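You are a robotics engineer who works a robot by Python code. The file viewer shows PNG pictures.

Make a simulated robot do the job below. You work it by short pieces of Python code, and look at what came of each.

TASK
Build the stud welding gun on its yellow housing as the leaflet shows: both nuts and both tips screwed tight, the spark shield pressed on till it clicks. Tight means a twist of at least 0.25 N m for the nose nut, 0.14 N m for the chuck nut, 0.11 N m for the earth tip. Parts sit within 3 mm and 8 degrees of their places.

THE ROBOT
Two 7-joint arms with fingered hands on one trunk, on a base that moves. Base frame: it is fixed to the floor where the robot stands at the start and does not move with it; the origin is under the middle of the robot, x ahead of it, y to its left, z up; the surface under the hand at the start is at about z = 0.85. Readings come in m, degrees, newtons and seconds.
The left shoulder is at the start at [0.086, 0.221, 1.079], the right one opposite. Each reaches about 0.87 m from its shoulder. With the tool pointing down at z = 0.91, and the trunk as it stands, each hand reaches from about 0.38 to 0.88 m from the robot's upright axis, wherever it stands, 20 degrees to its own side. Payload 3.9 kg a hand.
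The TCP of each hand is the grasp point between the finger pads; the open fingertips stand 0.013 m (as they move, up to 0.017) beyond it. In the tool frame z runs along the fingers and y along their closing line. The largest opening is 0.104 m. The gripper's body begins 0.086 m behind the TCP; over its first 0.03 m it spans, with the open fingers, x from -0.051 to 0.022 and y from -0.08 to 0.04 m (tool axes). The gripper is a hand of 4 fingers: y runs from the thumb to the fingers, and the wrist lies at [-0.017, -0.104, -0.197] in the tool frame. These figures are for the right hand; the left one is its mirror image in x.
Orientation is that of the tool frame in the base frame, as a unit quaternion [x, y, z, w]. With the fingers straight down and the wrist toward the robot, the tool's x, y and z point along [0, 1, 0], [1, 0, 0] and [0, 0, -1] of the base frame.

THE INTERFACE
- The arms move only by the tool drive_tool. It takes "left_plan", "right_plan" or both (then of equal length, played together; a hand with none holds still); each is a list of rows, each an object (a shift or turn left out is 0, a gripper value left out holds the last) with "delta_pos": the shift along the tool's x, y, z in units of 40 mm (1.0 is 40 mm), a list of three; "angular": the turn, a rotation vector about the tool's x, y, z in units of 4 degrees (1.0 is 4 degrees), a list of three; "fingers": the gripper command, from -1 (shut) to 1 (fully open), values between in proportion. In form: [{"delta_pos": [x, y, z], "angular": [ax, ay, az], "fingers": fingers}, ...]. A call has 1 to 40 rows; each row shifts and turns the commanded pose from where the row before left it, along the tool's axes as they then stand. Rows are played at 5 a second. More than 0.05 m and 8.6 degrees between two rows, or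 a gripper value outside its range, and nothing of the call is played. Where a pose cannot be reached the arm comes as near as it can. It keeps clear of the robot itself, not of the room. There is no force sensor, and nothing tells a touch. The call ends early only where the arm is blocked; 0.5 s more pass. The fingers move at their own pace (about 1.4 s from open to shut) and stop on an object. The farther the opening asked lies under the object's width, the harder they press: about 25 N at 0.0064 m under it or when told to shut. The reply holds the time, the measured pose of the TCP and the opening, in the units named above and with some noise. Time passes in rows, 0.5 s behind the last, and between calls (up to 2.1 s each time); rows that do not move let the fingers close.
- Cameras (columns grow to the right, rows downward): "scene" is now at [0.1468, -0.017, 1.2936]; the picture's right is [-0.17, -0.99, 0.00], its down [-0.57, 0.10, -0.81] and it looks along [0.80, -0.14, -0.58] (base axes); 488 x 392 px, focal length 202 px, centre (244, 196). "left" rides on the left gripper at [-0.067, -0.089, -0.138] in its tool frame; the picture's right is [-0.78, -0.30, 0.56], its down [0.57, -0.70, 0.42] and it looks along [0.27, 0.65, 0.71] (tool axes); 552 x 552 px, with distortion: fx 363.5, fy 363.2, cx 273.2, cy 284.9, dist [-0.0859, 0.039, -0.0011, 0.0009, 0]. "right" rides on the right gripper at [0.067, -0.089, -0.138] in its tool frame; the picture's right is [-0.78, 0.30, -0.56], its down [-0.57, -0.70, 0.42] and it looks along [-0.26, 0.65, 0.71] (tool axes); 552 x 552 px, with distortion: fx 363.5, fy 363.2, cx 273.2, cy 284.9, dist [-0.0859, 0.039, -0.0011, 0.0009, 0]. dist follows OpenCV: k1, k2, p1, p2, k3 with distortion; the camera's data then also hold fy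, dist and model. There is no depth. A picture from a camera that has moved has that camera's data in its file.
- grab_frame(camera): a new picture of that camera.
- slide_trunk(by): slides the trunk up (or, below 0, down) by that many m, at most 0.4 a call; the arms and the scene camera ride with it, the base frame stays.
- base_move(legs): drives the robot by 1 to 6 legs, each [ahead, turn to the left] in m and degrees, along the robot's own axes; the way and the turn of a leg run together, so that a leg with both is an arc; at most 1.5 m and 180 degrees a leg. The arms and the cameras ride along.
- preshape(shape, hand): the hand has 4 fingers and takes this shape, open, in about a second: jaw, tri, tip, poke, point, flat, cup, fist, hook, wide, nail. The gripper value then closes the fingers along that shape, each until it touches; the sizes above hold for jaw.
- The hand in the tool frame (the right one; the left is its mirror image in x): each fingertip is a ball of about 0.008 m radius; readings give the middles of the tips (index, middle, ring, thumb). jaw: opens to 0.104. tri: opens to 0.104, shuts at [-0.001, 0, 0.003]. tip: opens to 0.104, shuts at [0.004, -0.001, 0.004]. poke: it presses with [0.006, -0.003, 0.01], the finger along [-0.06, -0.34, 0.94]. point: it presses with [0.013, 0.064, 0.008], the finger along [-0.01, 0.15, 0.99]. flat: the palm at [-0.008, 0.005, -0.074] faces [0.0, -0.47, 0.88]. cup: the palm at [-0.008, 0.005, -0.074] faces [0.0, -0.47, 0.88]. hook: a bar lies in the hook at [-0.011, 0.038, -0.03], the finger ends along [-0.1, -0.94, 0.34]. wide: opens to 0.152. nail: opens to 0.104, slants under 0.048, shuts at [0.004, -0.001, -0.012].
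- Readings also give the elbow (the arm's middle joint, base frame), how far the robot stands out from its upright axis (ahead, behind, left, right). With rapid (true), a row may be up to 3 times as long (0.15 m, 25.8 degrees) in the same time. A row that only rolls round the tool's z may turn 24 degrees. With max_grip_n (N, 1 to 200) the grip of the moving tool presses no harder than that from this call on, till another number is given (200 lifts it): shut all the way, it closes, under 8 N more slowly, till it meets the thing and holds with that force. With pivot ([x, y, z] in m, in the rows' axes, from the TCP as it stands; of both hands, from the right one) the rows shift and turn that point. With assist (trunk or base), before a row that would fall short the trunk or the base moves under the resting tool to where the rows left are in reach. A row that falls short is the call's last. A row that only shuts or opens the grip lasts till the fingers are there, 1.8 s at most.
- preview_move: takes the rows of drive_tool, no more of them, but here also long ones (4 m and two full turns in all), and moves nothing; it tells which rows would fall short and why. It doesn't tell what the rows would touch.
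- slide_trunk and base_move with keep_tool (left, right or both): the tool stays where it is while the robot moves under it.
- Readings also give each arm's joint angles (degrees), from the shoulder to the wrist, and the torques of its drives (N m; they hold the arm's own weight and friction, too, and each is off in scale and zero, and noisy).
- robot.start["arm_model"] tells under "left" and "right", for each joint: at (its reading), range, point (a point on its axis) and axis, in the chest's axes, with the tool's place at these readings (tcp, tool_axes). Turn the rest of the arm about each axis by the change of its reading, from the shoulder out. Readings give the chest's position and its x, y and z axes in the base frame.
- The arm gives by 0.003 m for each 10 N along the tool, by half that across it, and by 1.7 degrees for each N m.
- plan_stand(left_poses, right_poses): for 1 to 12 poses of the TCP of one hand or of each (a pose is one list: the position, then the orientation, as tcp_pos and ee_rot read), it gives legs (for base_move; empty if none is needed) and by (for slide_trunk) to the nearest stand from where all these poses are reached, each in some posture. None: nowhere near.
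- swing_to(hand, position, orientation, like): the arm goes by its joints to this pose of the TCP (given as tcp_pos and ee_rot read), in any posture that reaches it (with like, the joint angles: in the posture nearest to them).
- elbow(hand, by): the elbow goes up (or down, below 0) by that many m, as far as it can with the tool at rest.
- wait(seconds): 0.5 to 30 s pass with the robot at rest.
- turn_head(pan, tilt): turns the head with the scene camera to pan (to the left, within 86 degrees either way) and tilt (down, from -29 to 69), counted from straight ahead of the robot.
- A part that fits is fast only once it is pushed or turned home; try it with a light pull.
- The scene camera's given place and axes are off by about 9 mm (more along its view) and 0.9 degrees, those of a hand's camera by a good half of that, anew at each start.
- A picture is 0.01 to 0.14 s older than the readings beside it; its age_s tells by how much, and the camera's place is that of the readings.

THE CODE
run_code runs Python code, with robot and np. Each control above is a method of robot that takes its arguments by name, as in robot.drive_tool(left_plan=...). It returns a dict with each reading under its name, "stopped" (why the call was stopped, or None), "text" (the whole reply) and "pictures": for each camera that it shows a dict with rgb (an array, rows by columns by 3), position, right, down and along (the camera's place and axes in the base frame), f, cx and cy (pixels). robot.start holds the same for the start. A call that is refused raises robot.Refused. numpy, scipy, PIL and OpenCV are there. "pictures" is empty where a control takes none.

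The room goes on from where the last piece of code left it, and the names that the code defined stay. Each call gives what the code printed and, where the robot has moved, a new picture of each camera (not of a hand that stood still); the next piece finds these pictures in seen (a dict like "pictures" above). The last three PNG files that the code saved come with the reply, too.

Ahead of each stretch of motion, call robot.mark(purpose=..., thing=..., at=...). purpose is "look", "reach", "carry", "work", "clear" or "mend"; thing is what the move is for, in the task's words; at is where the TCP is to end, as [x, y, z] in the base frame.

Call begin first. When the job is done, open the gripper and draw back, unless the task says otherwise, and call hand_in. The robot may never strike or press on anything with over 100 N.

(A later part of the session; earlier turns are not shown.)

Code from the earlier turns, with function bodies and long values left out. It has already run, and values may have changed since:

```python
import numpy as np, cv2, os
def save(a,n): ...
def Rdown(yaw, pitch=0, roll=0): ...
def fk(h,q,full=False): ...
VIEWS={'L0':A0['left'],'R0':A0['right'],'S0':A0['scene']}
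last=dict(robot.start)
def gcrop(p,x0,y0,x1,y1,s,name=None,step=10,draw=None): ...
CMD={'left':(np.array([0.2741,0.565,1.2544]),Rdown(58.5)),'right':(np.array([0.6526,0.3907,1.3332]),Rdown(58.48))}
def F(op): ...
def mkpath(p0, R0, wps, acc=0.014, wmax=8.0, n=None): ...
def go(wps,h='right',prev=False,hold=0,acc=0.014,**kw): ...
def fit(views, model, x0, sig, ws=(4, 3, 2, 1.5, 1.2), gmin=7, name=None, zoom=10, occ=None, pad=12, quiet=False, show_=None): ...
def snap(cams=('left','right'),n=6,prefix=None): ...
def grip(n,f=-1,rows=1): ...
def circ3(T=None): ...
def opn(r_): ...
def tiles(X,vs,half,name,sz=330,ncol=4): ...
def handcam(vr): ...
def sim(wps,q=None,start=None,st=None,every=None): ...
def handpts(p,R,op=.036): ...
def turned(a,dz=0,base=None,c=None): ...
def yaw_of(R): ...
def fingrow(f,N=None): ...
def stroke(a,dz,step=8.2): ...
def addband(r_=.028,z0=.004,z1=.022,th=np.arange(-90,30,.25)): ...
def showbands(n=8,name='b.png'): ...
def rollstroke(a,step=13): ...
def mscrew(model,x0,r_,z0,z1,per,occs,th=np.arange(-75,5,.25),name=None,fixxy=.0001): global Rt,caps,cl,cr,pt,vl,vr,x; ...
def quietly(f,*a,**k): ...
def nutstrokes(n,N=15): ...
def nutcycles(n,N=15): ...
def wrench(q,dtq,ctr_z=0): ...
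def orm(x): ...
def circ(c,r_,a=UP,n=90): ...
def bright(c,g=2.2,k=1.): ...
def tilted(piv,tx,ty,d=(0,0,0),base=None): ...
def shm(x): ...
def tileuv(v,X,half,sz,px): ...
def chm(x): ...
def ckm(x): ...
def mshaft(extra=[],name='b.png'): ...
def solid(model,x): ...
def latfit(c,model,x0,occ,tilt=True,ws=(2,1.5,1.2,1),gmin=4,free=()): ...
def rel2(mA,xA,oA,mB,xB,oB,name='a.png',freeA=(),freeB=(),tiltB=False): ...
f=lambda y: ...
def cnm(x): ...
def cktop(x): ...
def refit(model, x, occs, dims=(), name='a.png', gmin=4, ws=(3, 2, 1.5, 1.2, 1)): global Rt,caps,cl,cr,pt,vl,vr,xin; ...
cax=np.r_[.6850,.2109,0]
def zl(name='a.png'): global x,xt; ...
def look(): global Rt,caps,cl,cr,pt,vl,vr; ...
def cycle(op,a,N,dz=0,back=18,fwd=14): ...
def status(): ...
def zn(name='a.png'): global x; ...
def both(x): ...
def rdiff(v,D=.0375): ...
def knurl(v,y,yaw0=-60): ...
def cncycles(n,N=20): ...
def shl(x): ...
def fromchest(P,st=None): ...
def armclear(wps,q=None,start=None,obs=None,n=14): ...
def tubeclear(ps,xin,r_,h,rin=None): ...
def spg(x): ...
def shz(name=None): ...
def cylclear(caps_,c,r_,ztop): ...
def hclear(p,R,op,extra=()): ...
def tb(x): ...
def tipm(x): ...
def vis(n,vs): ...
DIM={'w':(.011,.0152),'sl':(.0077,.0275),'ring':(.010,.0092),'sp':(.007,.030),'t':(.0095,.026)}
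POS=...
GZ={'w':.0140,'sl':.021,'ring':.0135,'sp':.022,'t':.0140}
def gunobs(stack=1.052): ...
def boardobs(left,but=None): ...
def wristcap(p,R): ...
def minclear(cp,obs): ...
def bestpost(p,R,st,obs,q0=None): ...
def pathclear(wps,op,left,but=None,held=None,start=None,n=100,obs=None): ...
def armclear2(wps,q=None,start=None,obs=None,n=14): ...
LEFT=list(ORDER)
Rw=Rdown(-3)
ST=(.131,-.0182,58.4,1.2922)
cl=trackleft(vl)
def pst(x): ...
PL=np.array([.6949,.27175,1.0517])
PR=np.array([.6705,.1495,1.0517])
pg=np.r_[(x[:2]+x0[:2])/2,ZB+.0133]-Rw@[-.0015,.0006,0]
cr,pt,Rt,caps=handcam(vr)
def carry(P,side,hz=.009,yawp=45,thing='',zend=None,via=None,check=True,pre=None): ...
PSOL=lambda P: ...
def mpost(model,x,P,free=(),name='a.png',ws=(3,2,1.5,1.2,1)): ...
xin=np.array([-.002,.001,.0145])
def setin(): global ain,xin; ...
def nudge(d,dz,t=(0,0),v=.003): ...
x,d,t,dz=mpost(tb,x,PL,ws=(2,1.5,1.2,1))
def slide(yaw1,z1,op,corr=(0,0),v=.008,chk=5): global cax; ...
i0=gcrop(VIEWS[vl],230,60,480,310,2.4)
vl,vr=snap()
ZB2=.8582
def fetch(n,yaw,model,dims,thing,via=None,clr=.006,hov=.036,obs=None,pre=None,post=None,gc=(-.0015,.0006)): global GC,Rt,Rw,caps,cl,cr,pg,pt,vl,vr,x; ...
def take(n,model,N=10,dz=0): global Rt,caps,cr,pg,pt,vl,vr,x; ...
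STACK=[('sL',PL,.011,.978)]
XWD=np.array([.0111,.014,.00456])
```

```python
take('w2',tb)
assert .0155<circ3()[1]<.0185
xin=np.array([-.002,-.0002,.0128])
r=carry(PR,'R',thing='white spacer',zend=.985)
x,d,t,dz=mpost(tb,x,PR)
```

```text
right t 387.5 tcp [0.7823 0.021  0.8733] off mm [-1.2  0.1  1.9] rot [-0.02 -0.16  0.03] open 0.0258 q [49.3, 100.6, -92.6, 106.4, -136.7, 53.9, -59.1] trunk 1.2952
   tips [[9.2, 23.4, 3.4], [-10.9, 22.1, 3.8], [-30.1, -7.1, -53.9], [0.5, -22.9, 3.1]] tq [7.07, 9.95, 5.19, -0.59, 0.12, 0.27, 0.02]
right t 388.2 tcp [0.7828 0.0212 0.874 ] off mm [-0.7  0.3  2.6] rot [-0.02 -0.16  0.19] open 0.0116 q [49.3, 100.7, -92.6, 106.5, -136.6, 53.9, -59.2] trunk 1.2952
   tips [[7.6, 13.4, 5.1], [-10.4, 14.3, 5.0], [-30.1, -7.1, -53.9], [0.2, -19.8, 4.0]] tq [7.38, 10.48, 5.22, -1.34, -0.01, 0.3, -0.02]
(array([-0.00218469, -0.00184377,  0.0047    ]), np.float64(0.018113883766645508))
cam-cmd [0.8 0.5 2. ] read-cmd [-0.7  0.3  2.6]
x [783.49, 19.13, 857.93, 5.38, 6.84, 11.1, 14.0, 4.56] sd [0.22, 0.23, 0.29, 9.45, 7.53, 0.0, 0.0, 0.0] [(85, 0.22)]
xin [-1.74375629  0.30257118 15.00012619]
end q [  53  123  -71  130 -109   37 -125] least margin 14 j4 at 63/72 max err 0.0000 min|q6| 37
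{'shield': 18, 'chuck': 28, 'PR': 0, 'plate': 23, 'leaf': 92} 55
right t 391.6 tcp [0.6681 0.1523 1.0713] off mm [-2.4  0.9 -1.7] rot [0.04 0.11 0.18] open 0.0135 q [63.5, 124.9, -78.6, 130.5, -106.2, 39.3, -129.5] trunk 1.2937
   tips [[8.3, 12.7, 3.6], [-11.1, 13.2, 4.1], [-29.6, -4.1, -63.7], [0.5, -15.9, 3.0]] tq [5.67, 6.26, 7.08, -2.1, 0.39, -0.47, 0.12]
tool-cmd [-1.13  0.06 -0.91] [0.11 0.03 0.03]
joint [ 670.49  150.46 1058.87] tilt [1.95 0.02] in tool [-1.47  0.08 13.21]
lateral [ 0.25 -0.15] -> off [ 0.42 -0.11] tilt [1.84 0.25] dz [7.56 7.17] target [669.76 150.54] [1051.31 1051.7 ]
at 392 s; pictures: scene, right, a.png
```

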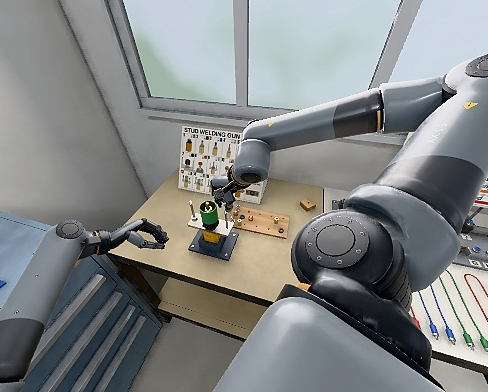

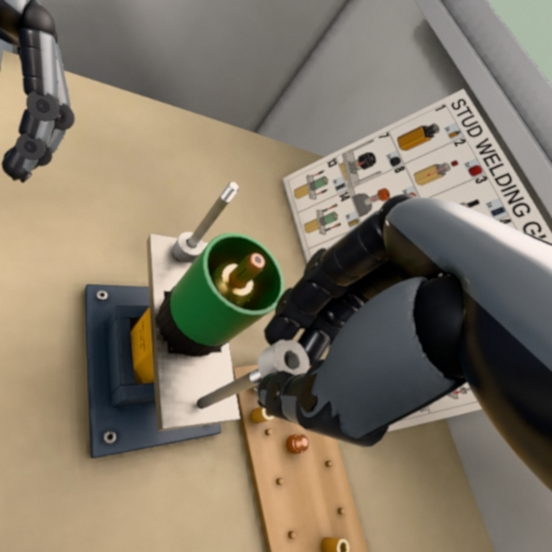

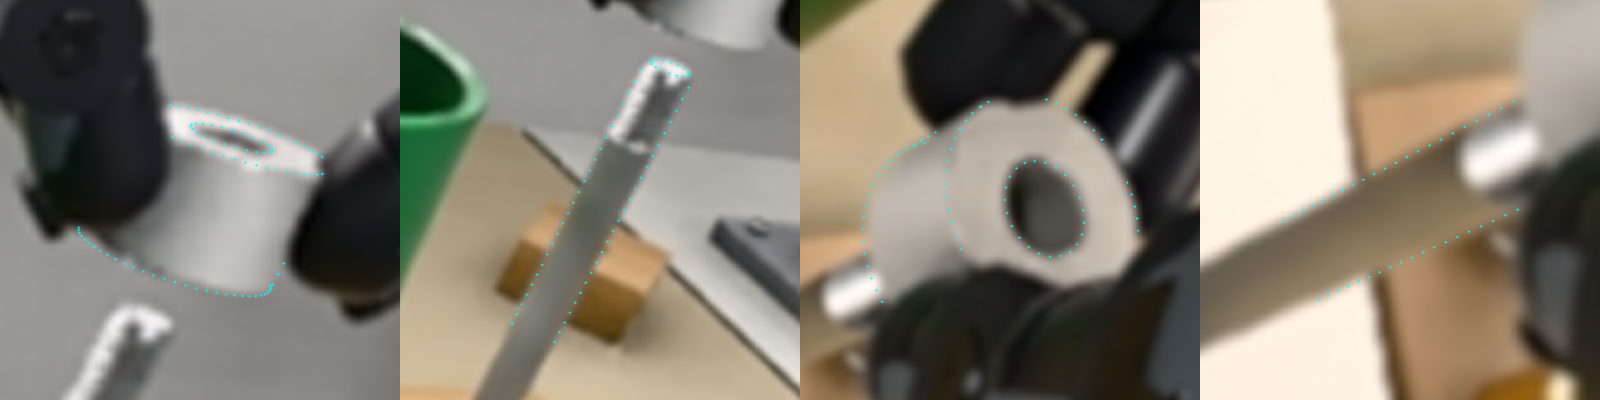

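```python
PR=np.array([.6699,.1503,1.0515]); PL=np.array([.6951,.2718,1.0519])
setin(); nudge([.0003,-.0001],.0115,v=.0025)
x,d,t,dz=mpost(tb,x,PR,ws=(2,1.5,1.2,1))
```

```text
right t 393.0 tcp [0.6687 0.1531 1.0615] off mm [-1.5  1.6  0. ] rot [-0.06  0.15 -0.03] open 0.0136 q [62.6, 123.8, -79.2, 130.4, -108.7, 38.7, -127.3] trunk 1.2937
   tips [[8.3, 12.7, 3.6], [-11.1, 13.2, 4.1], [-29.6, -4.1, -63.7], [-0.7, -16.6, 3.4]] tq [6.04, 5.88, 7.05, -2.24, 0.37, -0.49, 0.09]
tool-cmd [-1.27 -0.2  -0.13] [ 0.07  0.   -0.05]
joint [ 669.82  150.14 1048.32] tilt [1.97 0.07] in tool [-1.41 -0.18 13.05]
lateral [-0.38 -0.5 ] -> off [-0.07 -0.51] tilt [1.96 0.18] dz [-3.18 -3.18] target [669.68 150.63] [1051.5 1051.5]
at 393 s; pictures: scene, right, a.png
```

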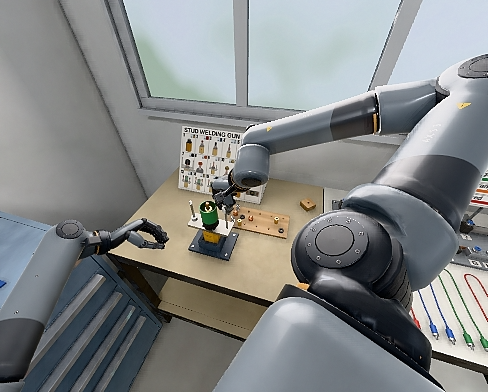

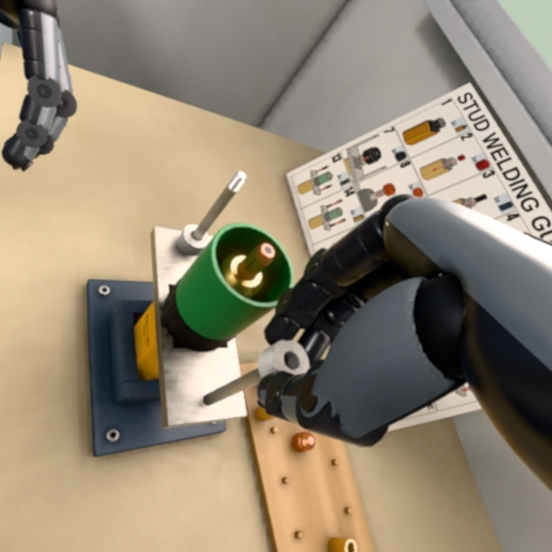

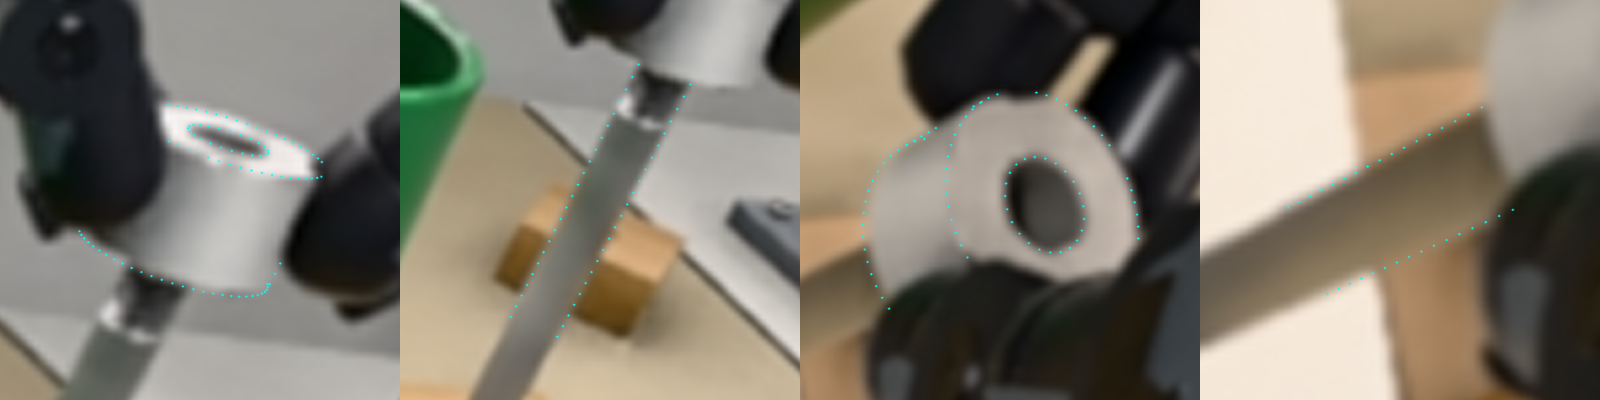

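```python
def slide(yaw1,z1,op,corr=(0,0),v=.012,chk=5,zturn=1.035):
    global cax
    p,R=CMD['right']; cax=p+R@xin; a=yaw1-yaw_of(R); zturn=max(zturn,z1); n=4
    w=[dict(zip('pR',turned(a*s,(zturn-p[2])*s**1.3)),v=v,r=.002) for s in np.arange(1,n+1)/n]
    if z1<zturn-1e-4: w.append(dict(zip('pR',turned(a,z1-p[2])),v=v))
    for k,ww in enumerate(w): ww['p']=ww['p']+np.r_[corr,0]*min(1,(k+1)/2)
    ps=mkpath(p,R,w,n=30)[0]; c1=min(min(o['shield'],o['chuck']) for o in [hclear(*q,last['right_opening']) for q in ps]); o=hclear(*ps[-1],op); print('clear %.1f open'%(c1*1e3),{k:round(v*1e3,1) for k,v in o.items()})
    sim(w); assert min(c1,o['shield'])*1e3>chk
    return go(w)
def letgo(thing,op):
    global vl,vr
    vl,vr=snap(); i0=gcrop(VIEWS[vl],250,60,500,310,2.4); p=CMD['right'][0]
    robot.mark(purpose='clear',thing=thing,at=[float(p[0]),float(p[1]),1.09])
    fingrow(F(op)); vl,vr=snap()
    save(np.hstack([i0,gcrop(VIEWS[vl],250,60,500,310,2.4)]),'a.png')
setin(); r=slide(-10,.996,.022,corr=(0,.0003)); letgo('white spacer',.022)
```

```text
clear 8.4 open {'shield': np.float64(17.6), 'chuck': np.float64(35.2), 'PL': np.float64(98.1), 'PR': np.float64(5.3)}
end q [  57   97  -73  124 -125   84  -62] least margin 12 j4 at 15/60 max err 0.0000 min|q6| 39
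right t 396.0 tcp [0.6702 0.1524 0.9954] off mm [-1.3  0.4 -0.6] rot [-0.1  -0.24  0.02] open 0.0136 q [65.4, 97.2, -81.9, 124.8, -124.7, 83.4, -60.5] trunk 1.2907
   tips [[8.3, 11.4, 4.2], [-11.1, 13.2, 4.1], [-29.6, -4.1, -63.7], [-0.7, -16.6, 3.4]] tq [9.37, 7.05, 7.68, -0.91, -0.16, 0.38, 0.12]
at 397 s; pictures: scene, right, a.png
```

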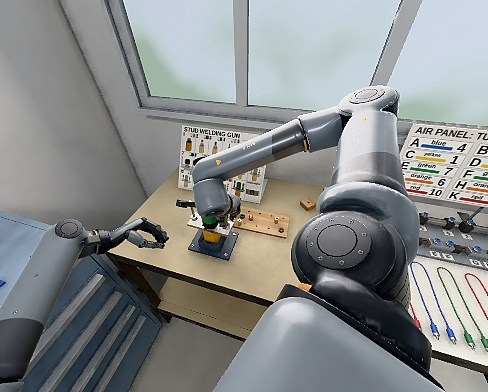

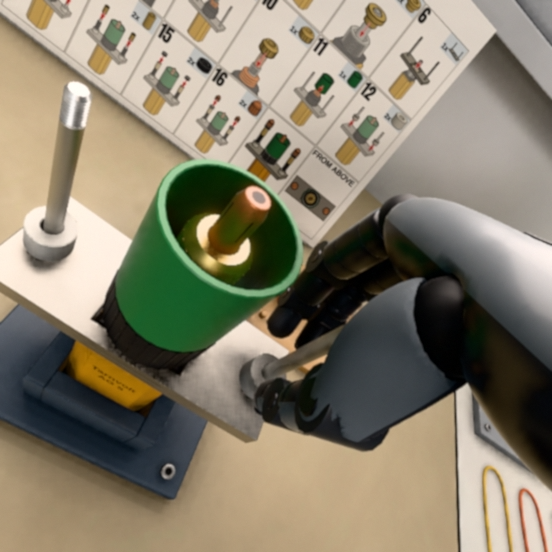

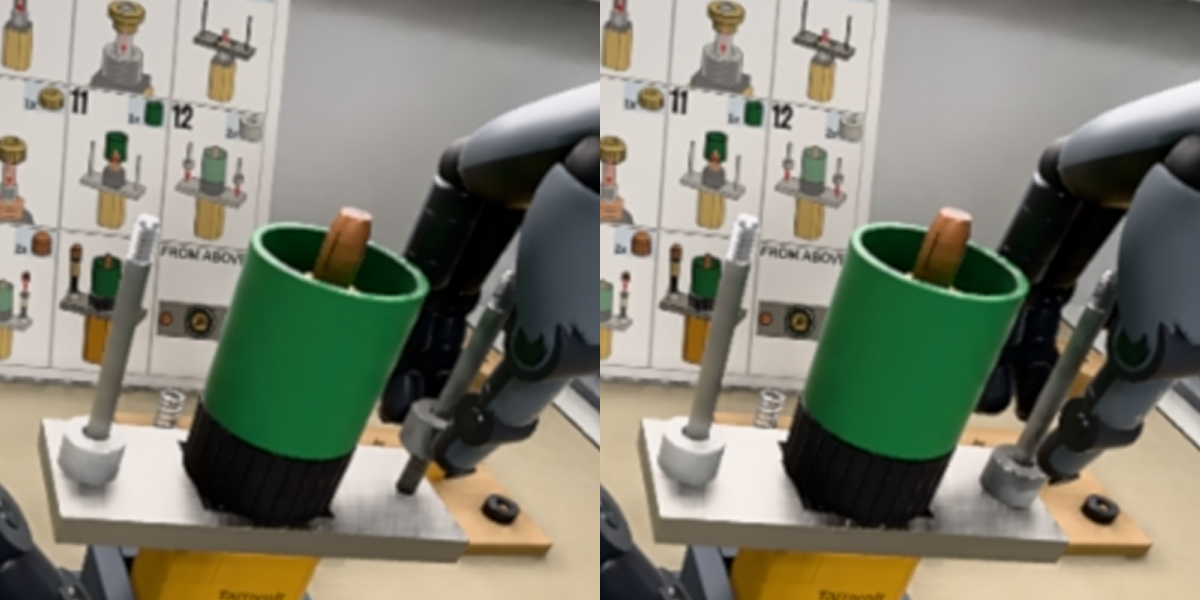

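```python
STACK=[('sL',PL,.011,.978),('sR',PR,.011,.978)]
def GUN(rp=.004,zt=1.052): return gunobs()[:2]+[('PL',PL,rp,zt),('PR',PR,rp,zt)]+STACK+gunobs()[4:]
def options(n,left,gz,yaws,clr=.003,rp=.004,zt=1.052):
    for yw in yaws:
        R=Rdown(yw); p=np.r_[POS[n],ZB2+gz]-R@[-.0015,.001,0]; cp=handpts(p,R,opn(DIM[n[:-1]][0]+clr))
        a=minclear(cp,boardobs(left,n)); b=minclear(cp+wristcap(p,R),GUN(rp,zt)); o=bestpost(p,R,ST,GUN(rp,zt)); s=''
        if o: 
            bb=max(o,key=lambda t:t[0]); ok=[t for t in o if t[0]>5]; s='margin %d arm %d elbow z %.2f; arm range %s'%(bb[0],bb[1]*1e3,bb[3],[(round(t[3],2),int(t[1]*1e3)) for t in ok[::max(1,len(ok)//4)]])
        print(n,yw,'board %d %s'%(a[0]*1e3,a[1]),'gun %d %s'%(b[0]*1e3,b[1]),s)
options('sp2',LEFT,.027,(-60,-70,-80,-90,-100))
options('sp1',LEFT,.027,(-100,-110,-120,-130,-140))
L2=[n for n in LEFT if n[:2]!='sp']
options('sl2',L2,.025,(-100,-110,-120,-130,-140),rp=.007)
print(last['right_elbow'])
```

```text
sp2 -60 board 8 t1 gun 29 shield margin 38 arm 32 elbow z 1.29; arm range [(np.float64(1.33), 32), (np.float64(1.3), 32), (np.float64(1.26), 30), (np.float64(1.22), 26), (np.float64(1.16), 19)]
sp2 -70 board 11 t1 gun 45 shield margin 35 arm 41 elbow z 1.28; arm range [(np.float64(1.31), 42), (np.float64(1.28), 41), (np.float64(1.25), 38), (np.float64(1.21), 34), (np.float64(1.16), 28)]
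sp2 -80 board 14 t1 gun 63 shield margin 32 arm 50 elbow z 1.27; arm range [(np.float64(1.29), 51), (np.float64(1.27), 50), (np.float64(1.24), 48), (np.float64(1.21), 42), (np.float64(1.17), 32)]
sp2 -90 board 12 t1 gun 80 shield margin 29 arm 57 elbow z 1.26; arm range [(np.float64(1.27), 58), (np.float64(1.25), 56), (np.float64(1.23), 52), (np.float64(1.2), 46), (np.float64(1.17), 39)]
sp2 -100 board 9 t1 gun 98 shield margin 19 arm 59 elbow z 1.24; arm range [(np.float64(1.25), 60), (np.float64(1.23), 58), (np.float64(1.22), 56), (np.float64(1.21), 53), (np.float64(1.19), 48)]
sp1 -100 board 0 sl2 gun 34 plate margin 27 arm 32 elbow z 1.29; arm range [(np.float64(1.31), 34), (np.float64(1.28), 32), (np.float64(1.25), 28), (np.float64(1.22), 24)]
sp1 -110 board 1 sl2 gun 30 plate margin 25 arm 42 elbow z 1.27; arm range [(np.float64(1.29), 43), (np.float64(1.27), 42), (np.float64(1.25), 40), (np.float64(1.23), 37), (np.float64(1.2), 32)]
sp1 -120 board 2 sl2 gun 28 plate margin 24 arm 53 elbow z 1.27; arm range [(np.float64(1.28), 54), (np.float64(1.27), 53), (np.float64(1.25), 49), (np.float64(1.23), 45), (np.float64(1.2), 40)]
sp1 -130 board 0 sl2 gun 25 plate margin 22 arm 59 elbow z 1.26; arm range [(np.float64(1.27), 61), (np.float64(1.26), 58), (np.float64(1.24), 55), (np.float64(1.22), 52), (np.float64(1.2), 48)]
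sp1 -140 board -2 sl2 gun 24 plate margin 21 arm 66 elbow z 1.25; arm range [(np.float64(1.26), 68), (np.float64(1.24), 65), (np.float64(1.23), 62), (np.float64(1.21), 58)]
sl2 -100 board 8 peg gun 17 shield margin 30 arm 20 elbow z 1.30; arm range [(np.float64(1.32), 20), (np.float64(1.3), 20), (np.float64(1.26), 20), (np.float64(1.23), 17)]
sl2 -110 board 8 peg gun 25 plate margin 29 arm 34 elbow z 1.29; arm range [(np.float64(1.31), 36), (np.float64(1.29), 34), (np.float64(1.27), 32), (np.float64(1.24), 30), (np.float64(1.21), 26)]
sl2 -120 board 8 peg gun 21 plate margin 26 arm 45 elbow z 1.28; arm range [(np.float64(1.31), 46), (np.float64(1.28), 45), (np.float64(1.25), 43), (np.float64(1.22), 41)]
sl2 -130 board 9 peg gun 17 plate margin 26 arm 58 elbow z 1.28; arm range [(np.float64(1.3), 58), (np.float64(1.28), 58), (np.float64(1.26), 56), (np.float64(1.23), 55), (np.float64(1.2), 52)]
sl2 -140 board 10 peg gun 16 plate margin 26 arm 70 elbow z 1.27; arm range [(np.float64(1.29), 70), (np.float64(1.27), 70), (np.float64(1.24), 69), (np.float64(1.21), 66)]
[0.6407, -0.1397, 1.3548]
at 397 s; pictures: none, as the robot has not moved
```

```python
GZ['sp']=.026; XSD=np.array([.007,.030,.0049])
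fetch('sp2',-70,tb,XSD,'small spring',via=[.78,.125],clr=.005,hov=.036)
x=fit([cr],tb,x,[.002,.002,.0003,0,0,.0005,.001,.0005],occ=[([],caps)],gmin=4,ws=(2,1.5,1.2,1),name='b.png',pad=20)
```

```text
end q [  58   65  -83   50 -107   87  -49] least margin 16 j6 at 40/72 max err 0.0000 min|q6| 83
{'shield': 24, 'chuck': 39, 'PR': 14, 't1': 31, 'leaf': 85} arm 38
right t 401.0 tcp [0.8562 0.1455 0.9216] off mm [-1.1  0.7  1.4] rot [0.   0.   0.04] open 0.0203 q [59.6, 68.4, -81.2, 55.5, -108.0, 90.3, -48.6] trunk 1.2987
   tips [[7.3, 17.7, 3.8], [-10.9, 16.6, 4.6], [-30.5, -7.2, -54.9], [-0.1, -17.5, 2.1]] tq [15.08, 10.28, 6.39, -1.68, 0.12, 0.33, 0.11]
cam-cmd [-0.8 -0.8  1. ] read-cmd [-1.1  0.7  1.4]
x [855.98, 141.7, 858.17, 0.0, 0.0, 7.0, 30.0, 4.9] sd [0.08, 0.19, 0.29, 0.0, 0.0, 0.0, 0.0, 0.0] [(97, 0.3)]
forearm now (np.float64(0.05745203415245386), 'shield')
x [856.01, 141.84, 858.17, 0.0, 0.0, 6.89, 29.68, 5.34] sd [0.09, 0.21, 0.3, 0.0, 0.0, 0.06, 0.28, 0.14] [(103, 0.25)]
at 401 s; pictures: scene, right, a.png, b.png
```

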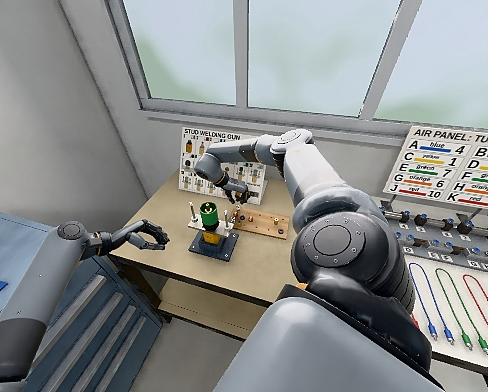

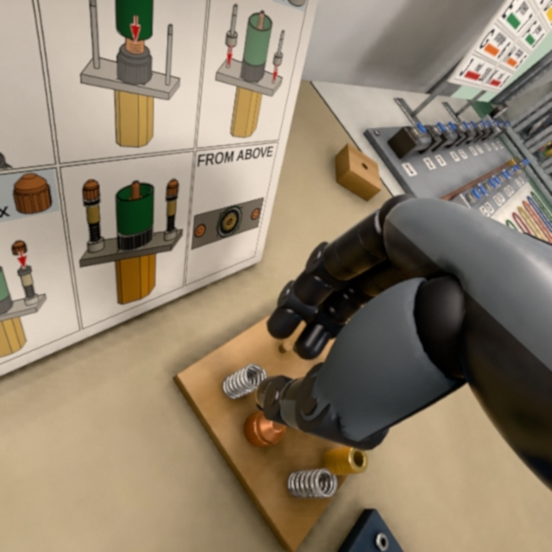

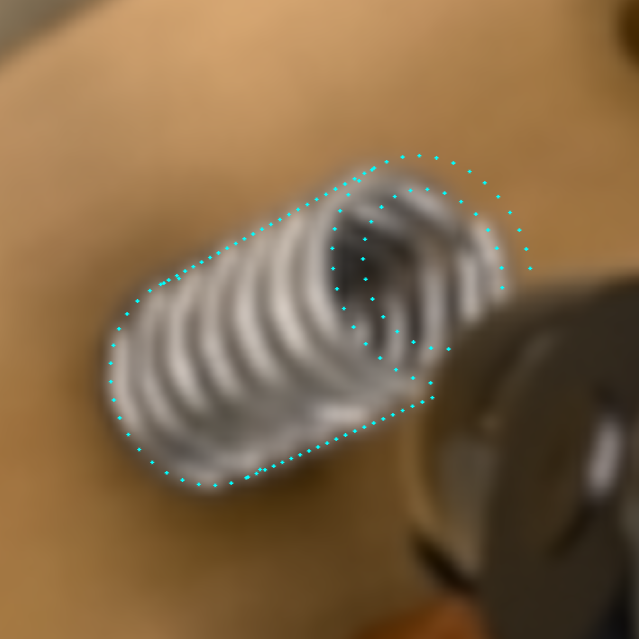

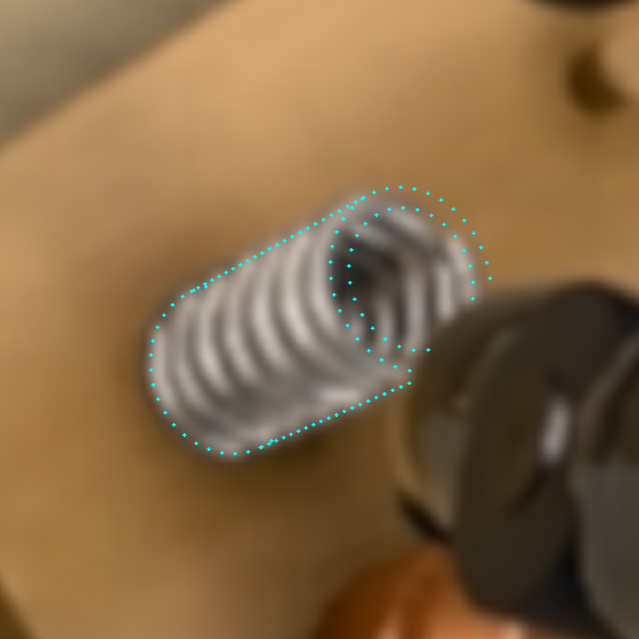

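```python
GZ['sp']=.0235; XSD=np.array([.007,.0278,.0052]); x[5:]=XSD; GC=np.array([-.0017,.001,0])
take('sp2',tb,N=10)
print(last['right_opening'])
```

```text
right t 402.2 tcp [0.8551 0.1437 0.8818] off mm [-2.2  0.3  0.1] rot [-0.02  0.11  0.04] open 0.0203 q [56.8, 63.9, -81.6, 50.1, -108.4, 86.6, -48.8] trunk 1.2987
   tips [[7.3, 17.7, 3.8], [-10.9, 16.6, 4.6], [-30.5, -7.2, -54.9], [-0.1, -17.5, 2.1]] tq [16.11, 10.2, 5.51, -1.66, 0.04, 0.48, 0.11]
right t 403.7 tcp [0.8554 0.1439 0.8823] off mm [-1.9  0.5  0.6] rot [0.   0.   0.04] open 0.0084 q [56.9, 63.9, -81.6, 50.1, -108.4, 86.6, -48.8] trunk 1.2987
   tips [[8.3, 10.2, 3.1], [-10.4, 8.0, 3.8], [-30.8, -7.0, -59.2], [0.2, -13.8, 2.0]] tq [15.55, 10.14, 5.44, -1.85, 0.16, 0.42, 0.07]
(array([ 6.62327718e-05, -3.87978560e-04,  2.96666667e-03]), np.float64(0.01341268849877641))
cam-cmd [-0.4 -0.3 -0.7] read-cmd [-1.9  0.5  0.6]
x [855.91, 141.06, 858.13, 5.66, 6.46, 7.0, 27.8, 5.2] sd [0.18, 0.35, 0.29, 7.35, 11.32, 0.0, 0.0, 0.0] [(69, 0.62)]
xin [-2.03791207  1.65156306 23.55535159]
0.0084
at 404 s; pictures: scene, right, a.png
```

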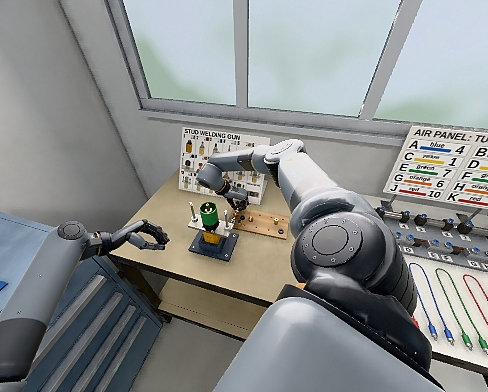

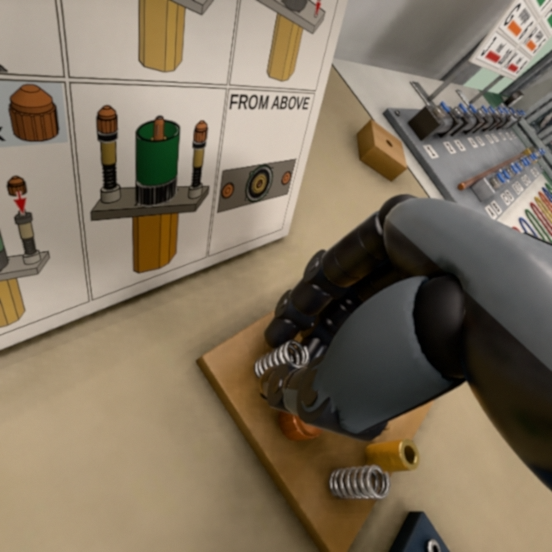

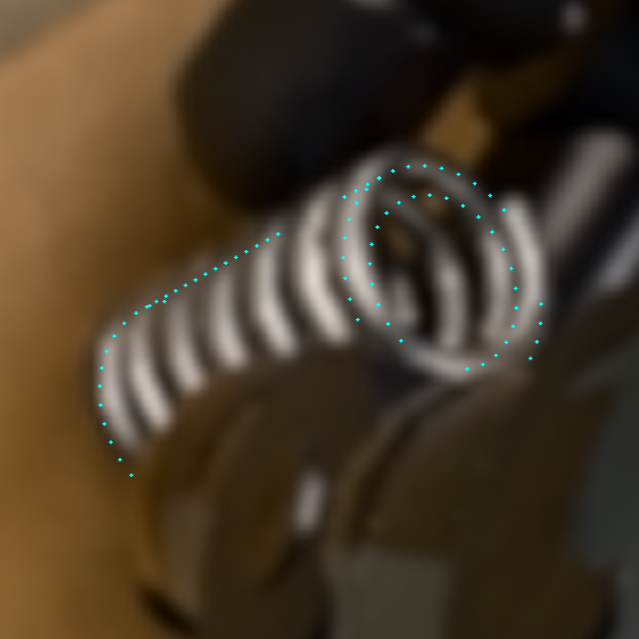

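```python
xin=np.array([-.0015,.001,.0225])
r=carry(PL,'L',thing='small spring',zend=1.035,via=[.81,.20])
x,d,t,dz=mpost(tb,x,PL)
tiles(pt+Rt@[0,0,.02],[cl,cr],.025,'b.png',sz=700)
```

```text
end q [  70   98  -78  111 -111   51 -124] least margin 23 j6 at 14/72 max err 0.0000 min|q6| 51
{'shield': 27, 'chuck': 39, 'PL': 0, 'leaf': 76} 37
right t 408.3 tcp [0.6919 0.2729 1.083 ] off mm [-2.7  0.4  0.1] rot [ 0.06 -0.15  0.08] open 0.0057 q [68.2, 98.6, -73.7, 112.1, -110.2, 52.5, -124.9] trunk 1.2987
   tips [[8.6, 11.4, 4.3], [-10.3, 7.2, 3.0], [-30.0, -3.7, -63.3], [-0.1, -12.2, 2.0]] tq [11.12, 6.41, 8.93, -2.05, 0.35, -0.5, 0.11]
tool-cmd [-1.19 -0.18 -0.39] [ 0.27 -0.07 -0.01]
joint [ 694.01  272.16 1060.66] tilt [ 1.76 -1.4 ] in tool [-0.53  0.23 21.85]
lateral [-0.28  0.75] -> off [-1.66  0.56] tilt [ 2.51 -1.36] dz [8.72 7.9 ] target [695.37 271.59] [1051.95 1052.73]
at 408 s; pictures: scene, right, a.png, b.png
```

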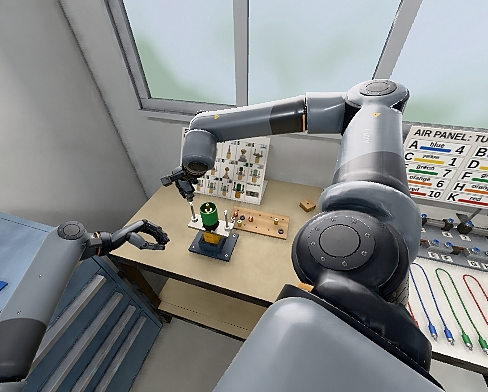

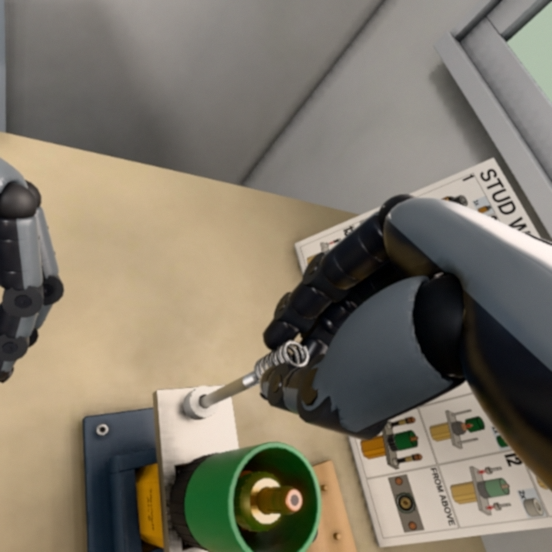

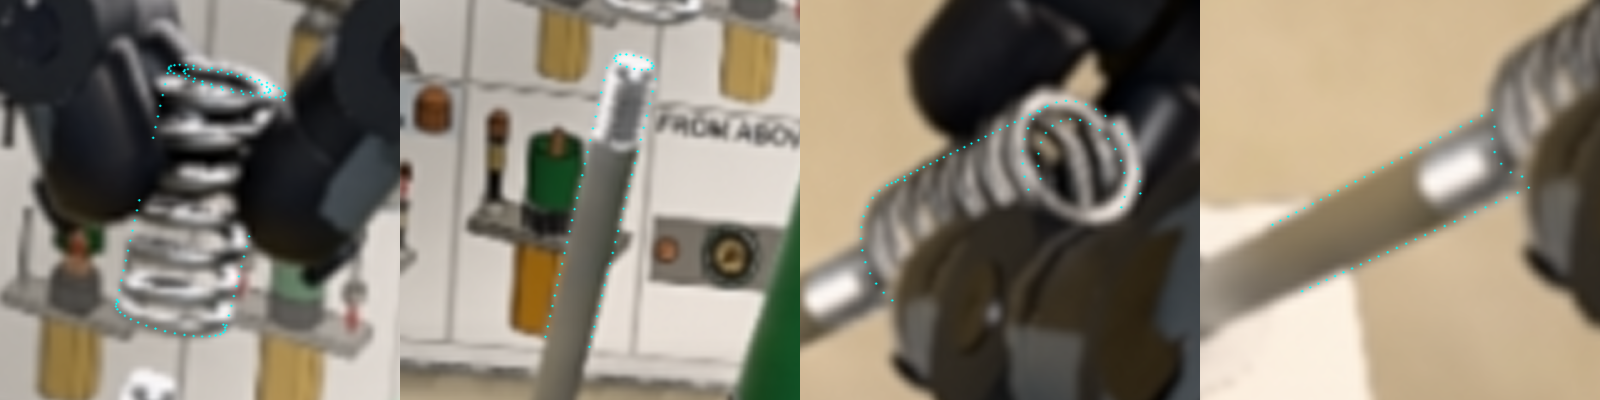

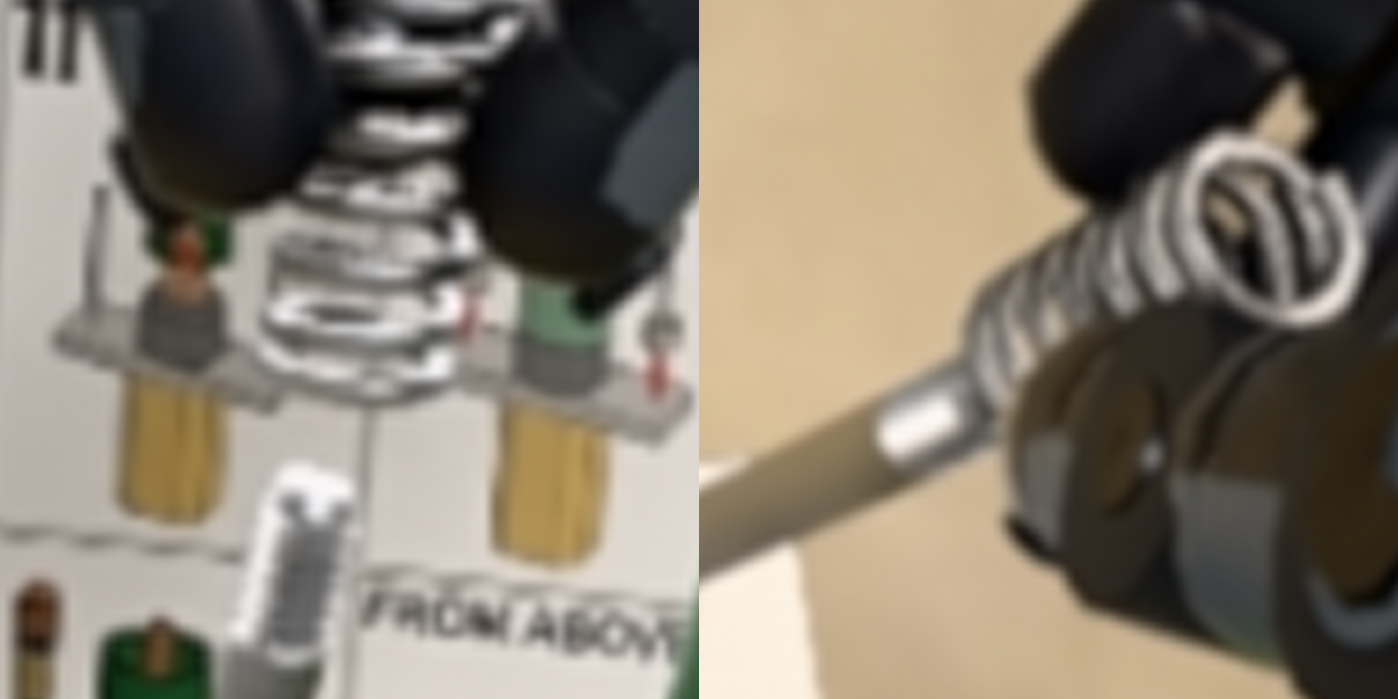

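```python
setin(); nudge([-.0013,.0005],.0057,t=np.radians([1.7,-1.2]))
x,d,t,dz=mpost(tb,x,PL,ws=(2,1.5,1.2,1))
tiles(pt+Rt@[0,0,.02],[cl,cr],.025,'b.png',sz=700)
```

```text
right t 409.2 tcp [0.6934 0.2721 1.0778] off mm [-1.9 -0.3  0.6] rot [-0.21 -0.2  -0.03] open 0.0057 q [68.3, 97.4, -73.8, 112.4, -113.0, 54.6, -123.8] trunk 1.2986
   tips [[8.6, 11.4, 4.3], [-10.3, 7.2, 3.0], [-30.0, -3.7, -63.3], [-0.1, -12.2, 2.0]] tq [11.24, 6.44, 8.8, -1.36, 0.22, -0.45, 0.07]
tool-cmd [-0.89 -1.18 -0.78] [-0.04 -0.32 -0.06]
joint [ 695.74  270.65 1054.91] tilt [-1.34 -0.13] in tool [-0.5   0.34 21.51]
lateral [-0.55 -1.04] -> off [ 0.68 -0.98] tilt [-0.99 -0.11] dz [2.97 2.94] target [695.21 271.66] [1051.99 1051.9 ]
at 409 s; pictures: scene, right, a.png, b.png
```

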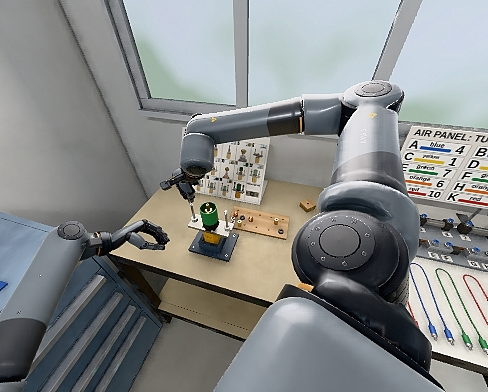

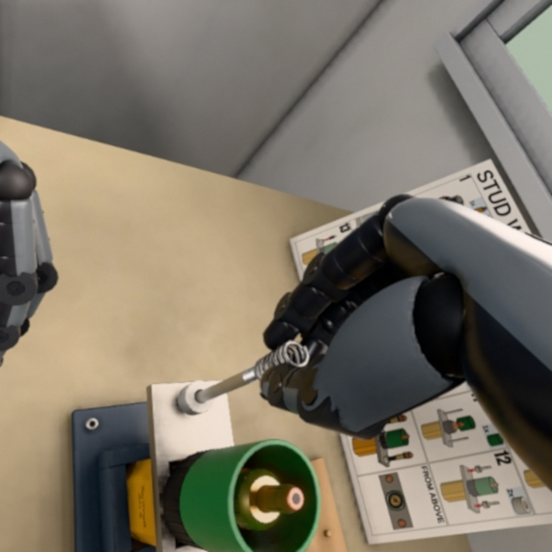

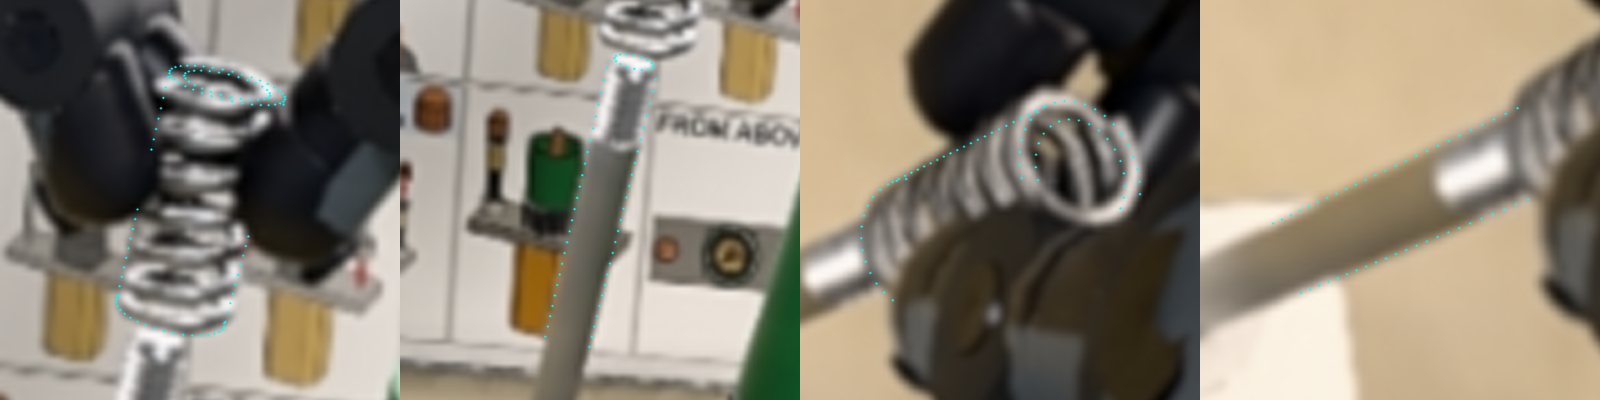

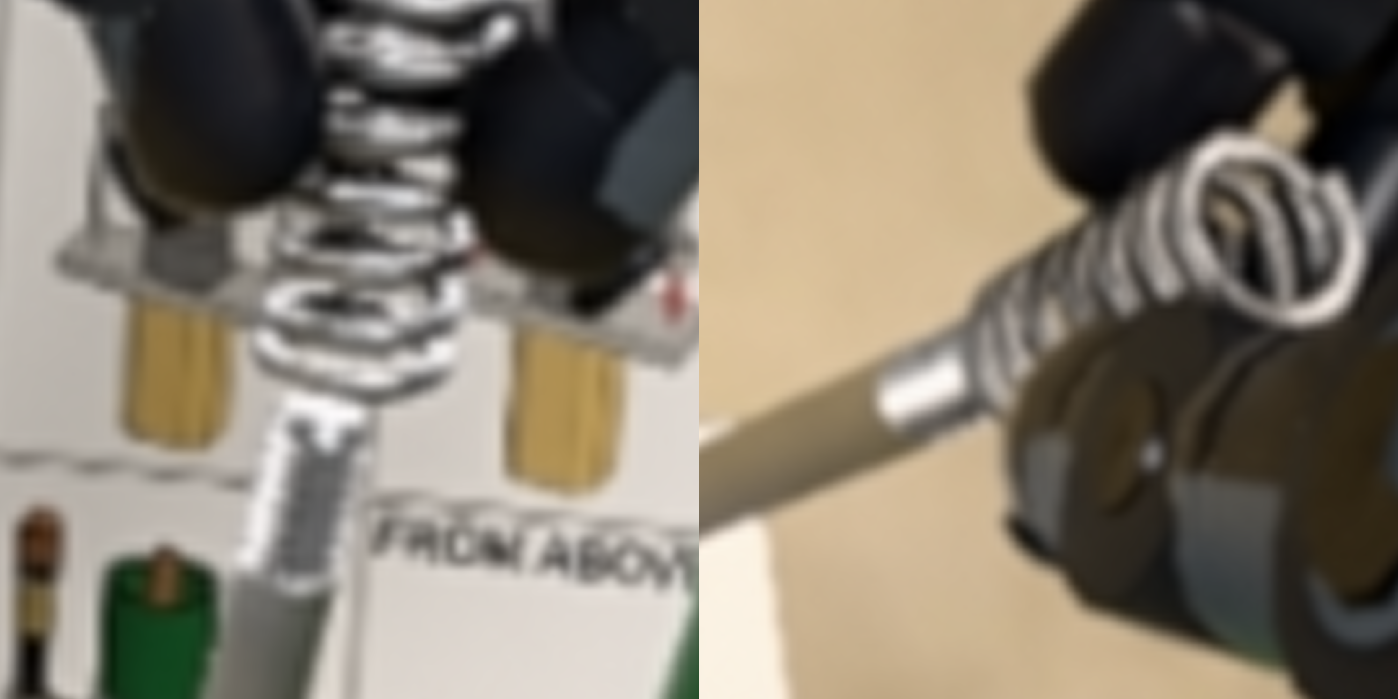

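```python
setin(); nudge([.0002,-.0005],.0078,v=.002)
x,d,t,dz=mpost(tb,x,PL,ws=(2,1.5,1.2,1))
tiles(pt+Rt@[0,0,.02],[cl,cr],.025,'b.png',sz=700)
```

```text
right t 410.6 tcp [0.6938 0.2741 1.0693] off mm [-1.3  1.2 -0.1] rot [-0.21 -0.2  -0.03] open 0.0057 q [71.1, 96.8, -77.9, 112.0, -113.9, 53.4, -122.7] trunk 1.2985
   tips [[8.6, 11.4, 4.3], [-10.3, 7.2, 3.0], [-30.0, -3.7, -63.3], [-0.1, -12.2, 2.0]] tq [11.33, 5.72, 8.94, -2.19, 0.2, -0.42, 0.09]
tool-cmd [-0.36 -0.3  -0.6 ] [-0.07 -0.17 -0.04]
joint [ 695.6   271.91 1048.03] tilt [-2.5  -0.19] in tool [-0.31 -0.03 20.76]
lateral [0.2  0.17] -> off [0.1  0.18] tilt [-0.52 -0.15] dz [-3.83 -3.76] target [694.6  271.73] [1051.9 1051.9]
at 411 s; pictures: scene, right, a.png, b.png
```

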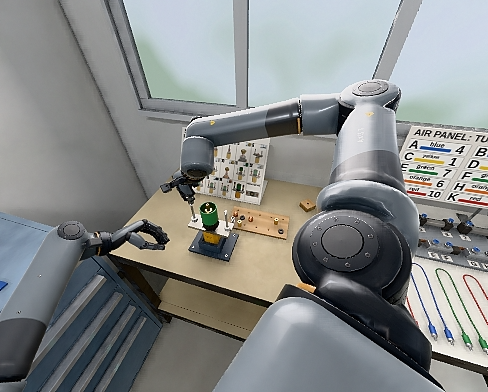

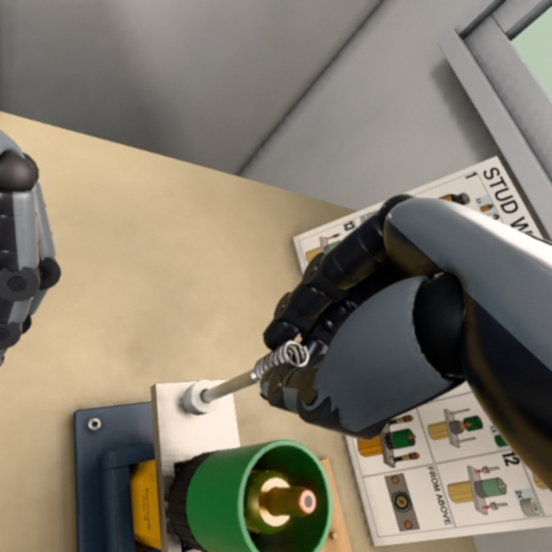

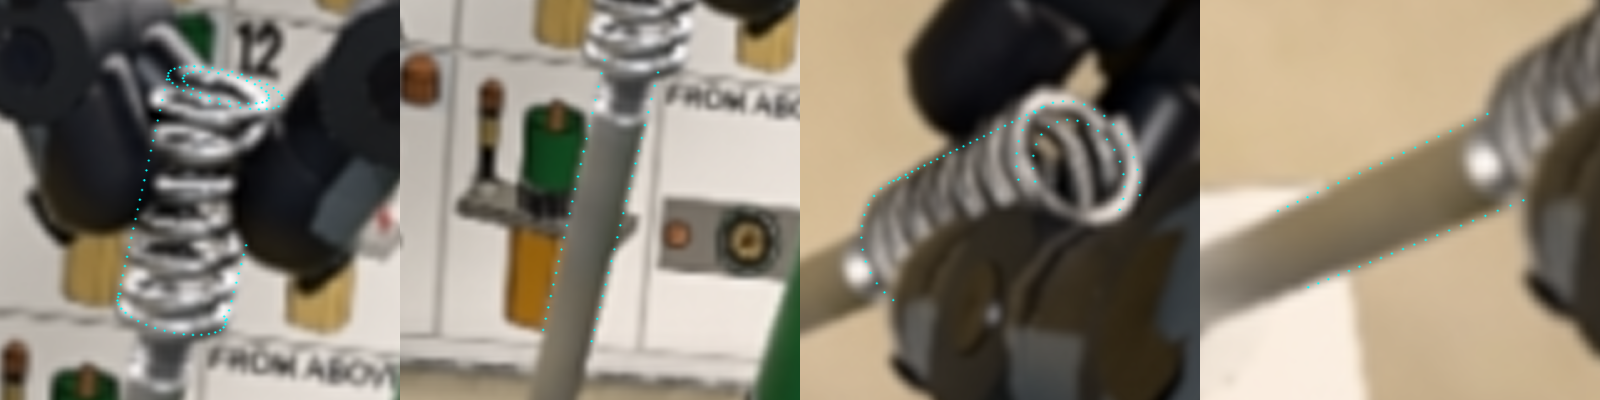

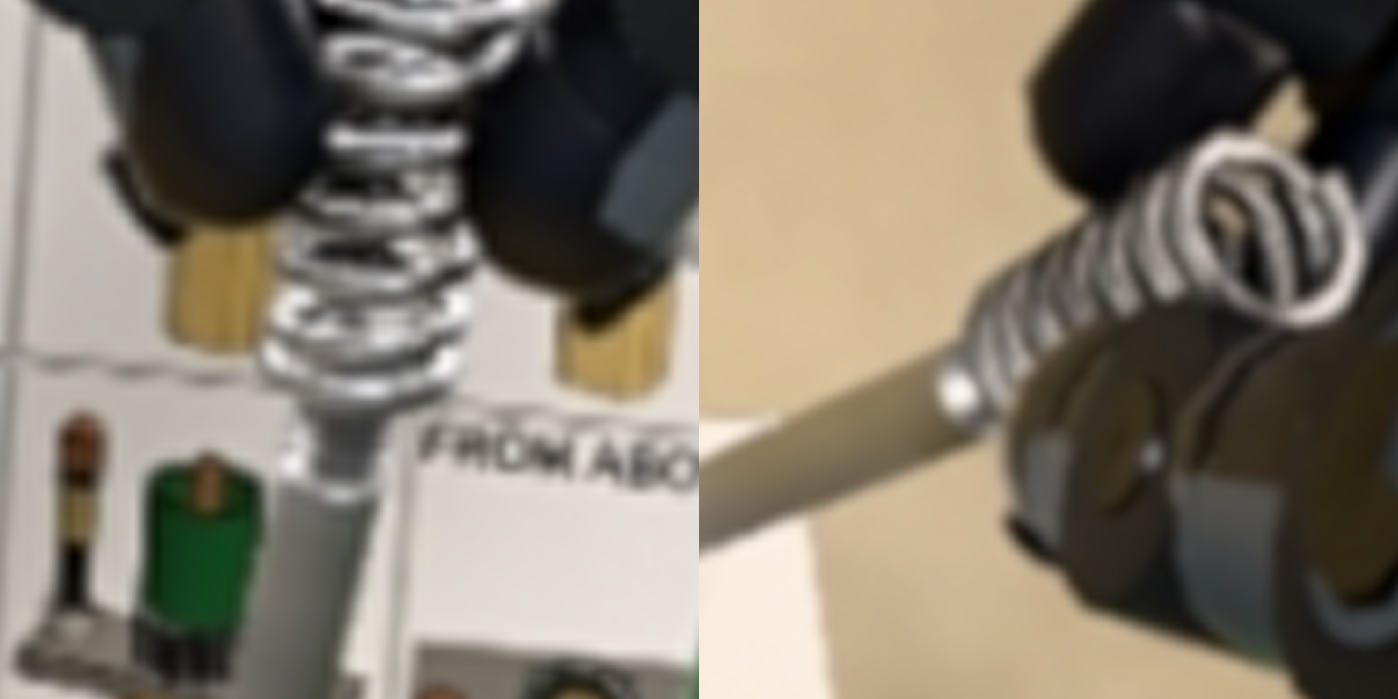

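```python
setin(); r=slide(12,1.029,.016,zturn=1.04); letgo('small spring',.016)
```

```text
clear 12.4 open {'shield': np.float64(12.4), 'chuck': np.float64(21.3), 'PL': np.float64(2.8), 'PR': np.float64(86.1)}
end q [  71   84  -78  108 -124   78  -87] least margin 32 j4 at 13/60 max err 0.0000 min|q6| 54
right t 412.4 tcp [0.6944 0.2742 1.0291] off mm [-1.2  1.   0.1] rot [-0.26 -0.11  0.19] open 0.0054 q [70.1, 83.4, -77.7, 108.0, -124.6, 77.7, -86.1] trunk 1.2985
   tips [[7.4, 9.8, 3.8], [-10.3, 7.2, 3.0], [-30.0, -3.7, -63.3], [0.3, -13.3, 2.4]] tq [13.81, 6.96, 8.7, -1.04, -0.2, -0.18, 0.04]
at 414 s; pictures: scene, right, a.png
```

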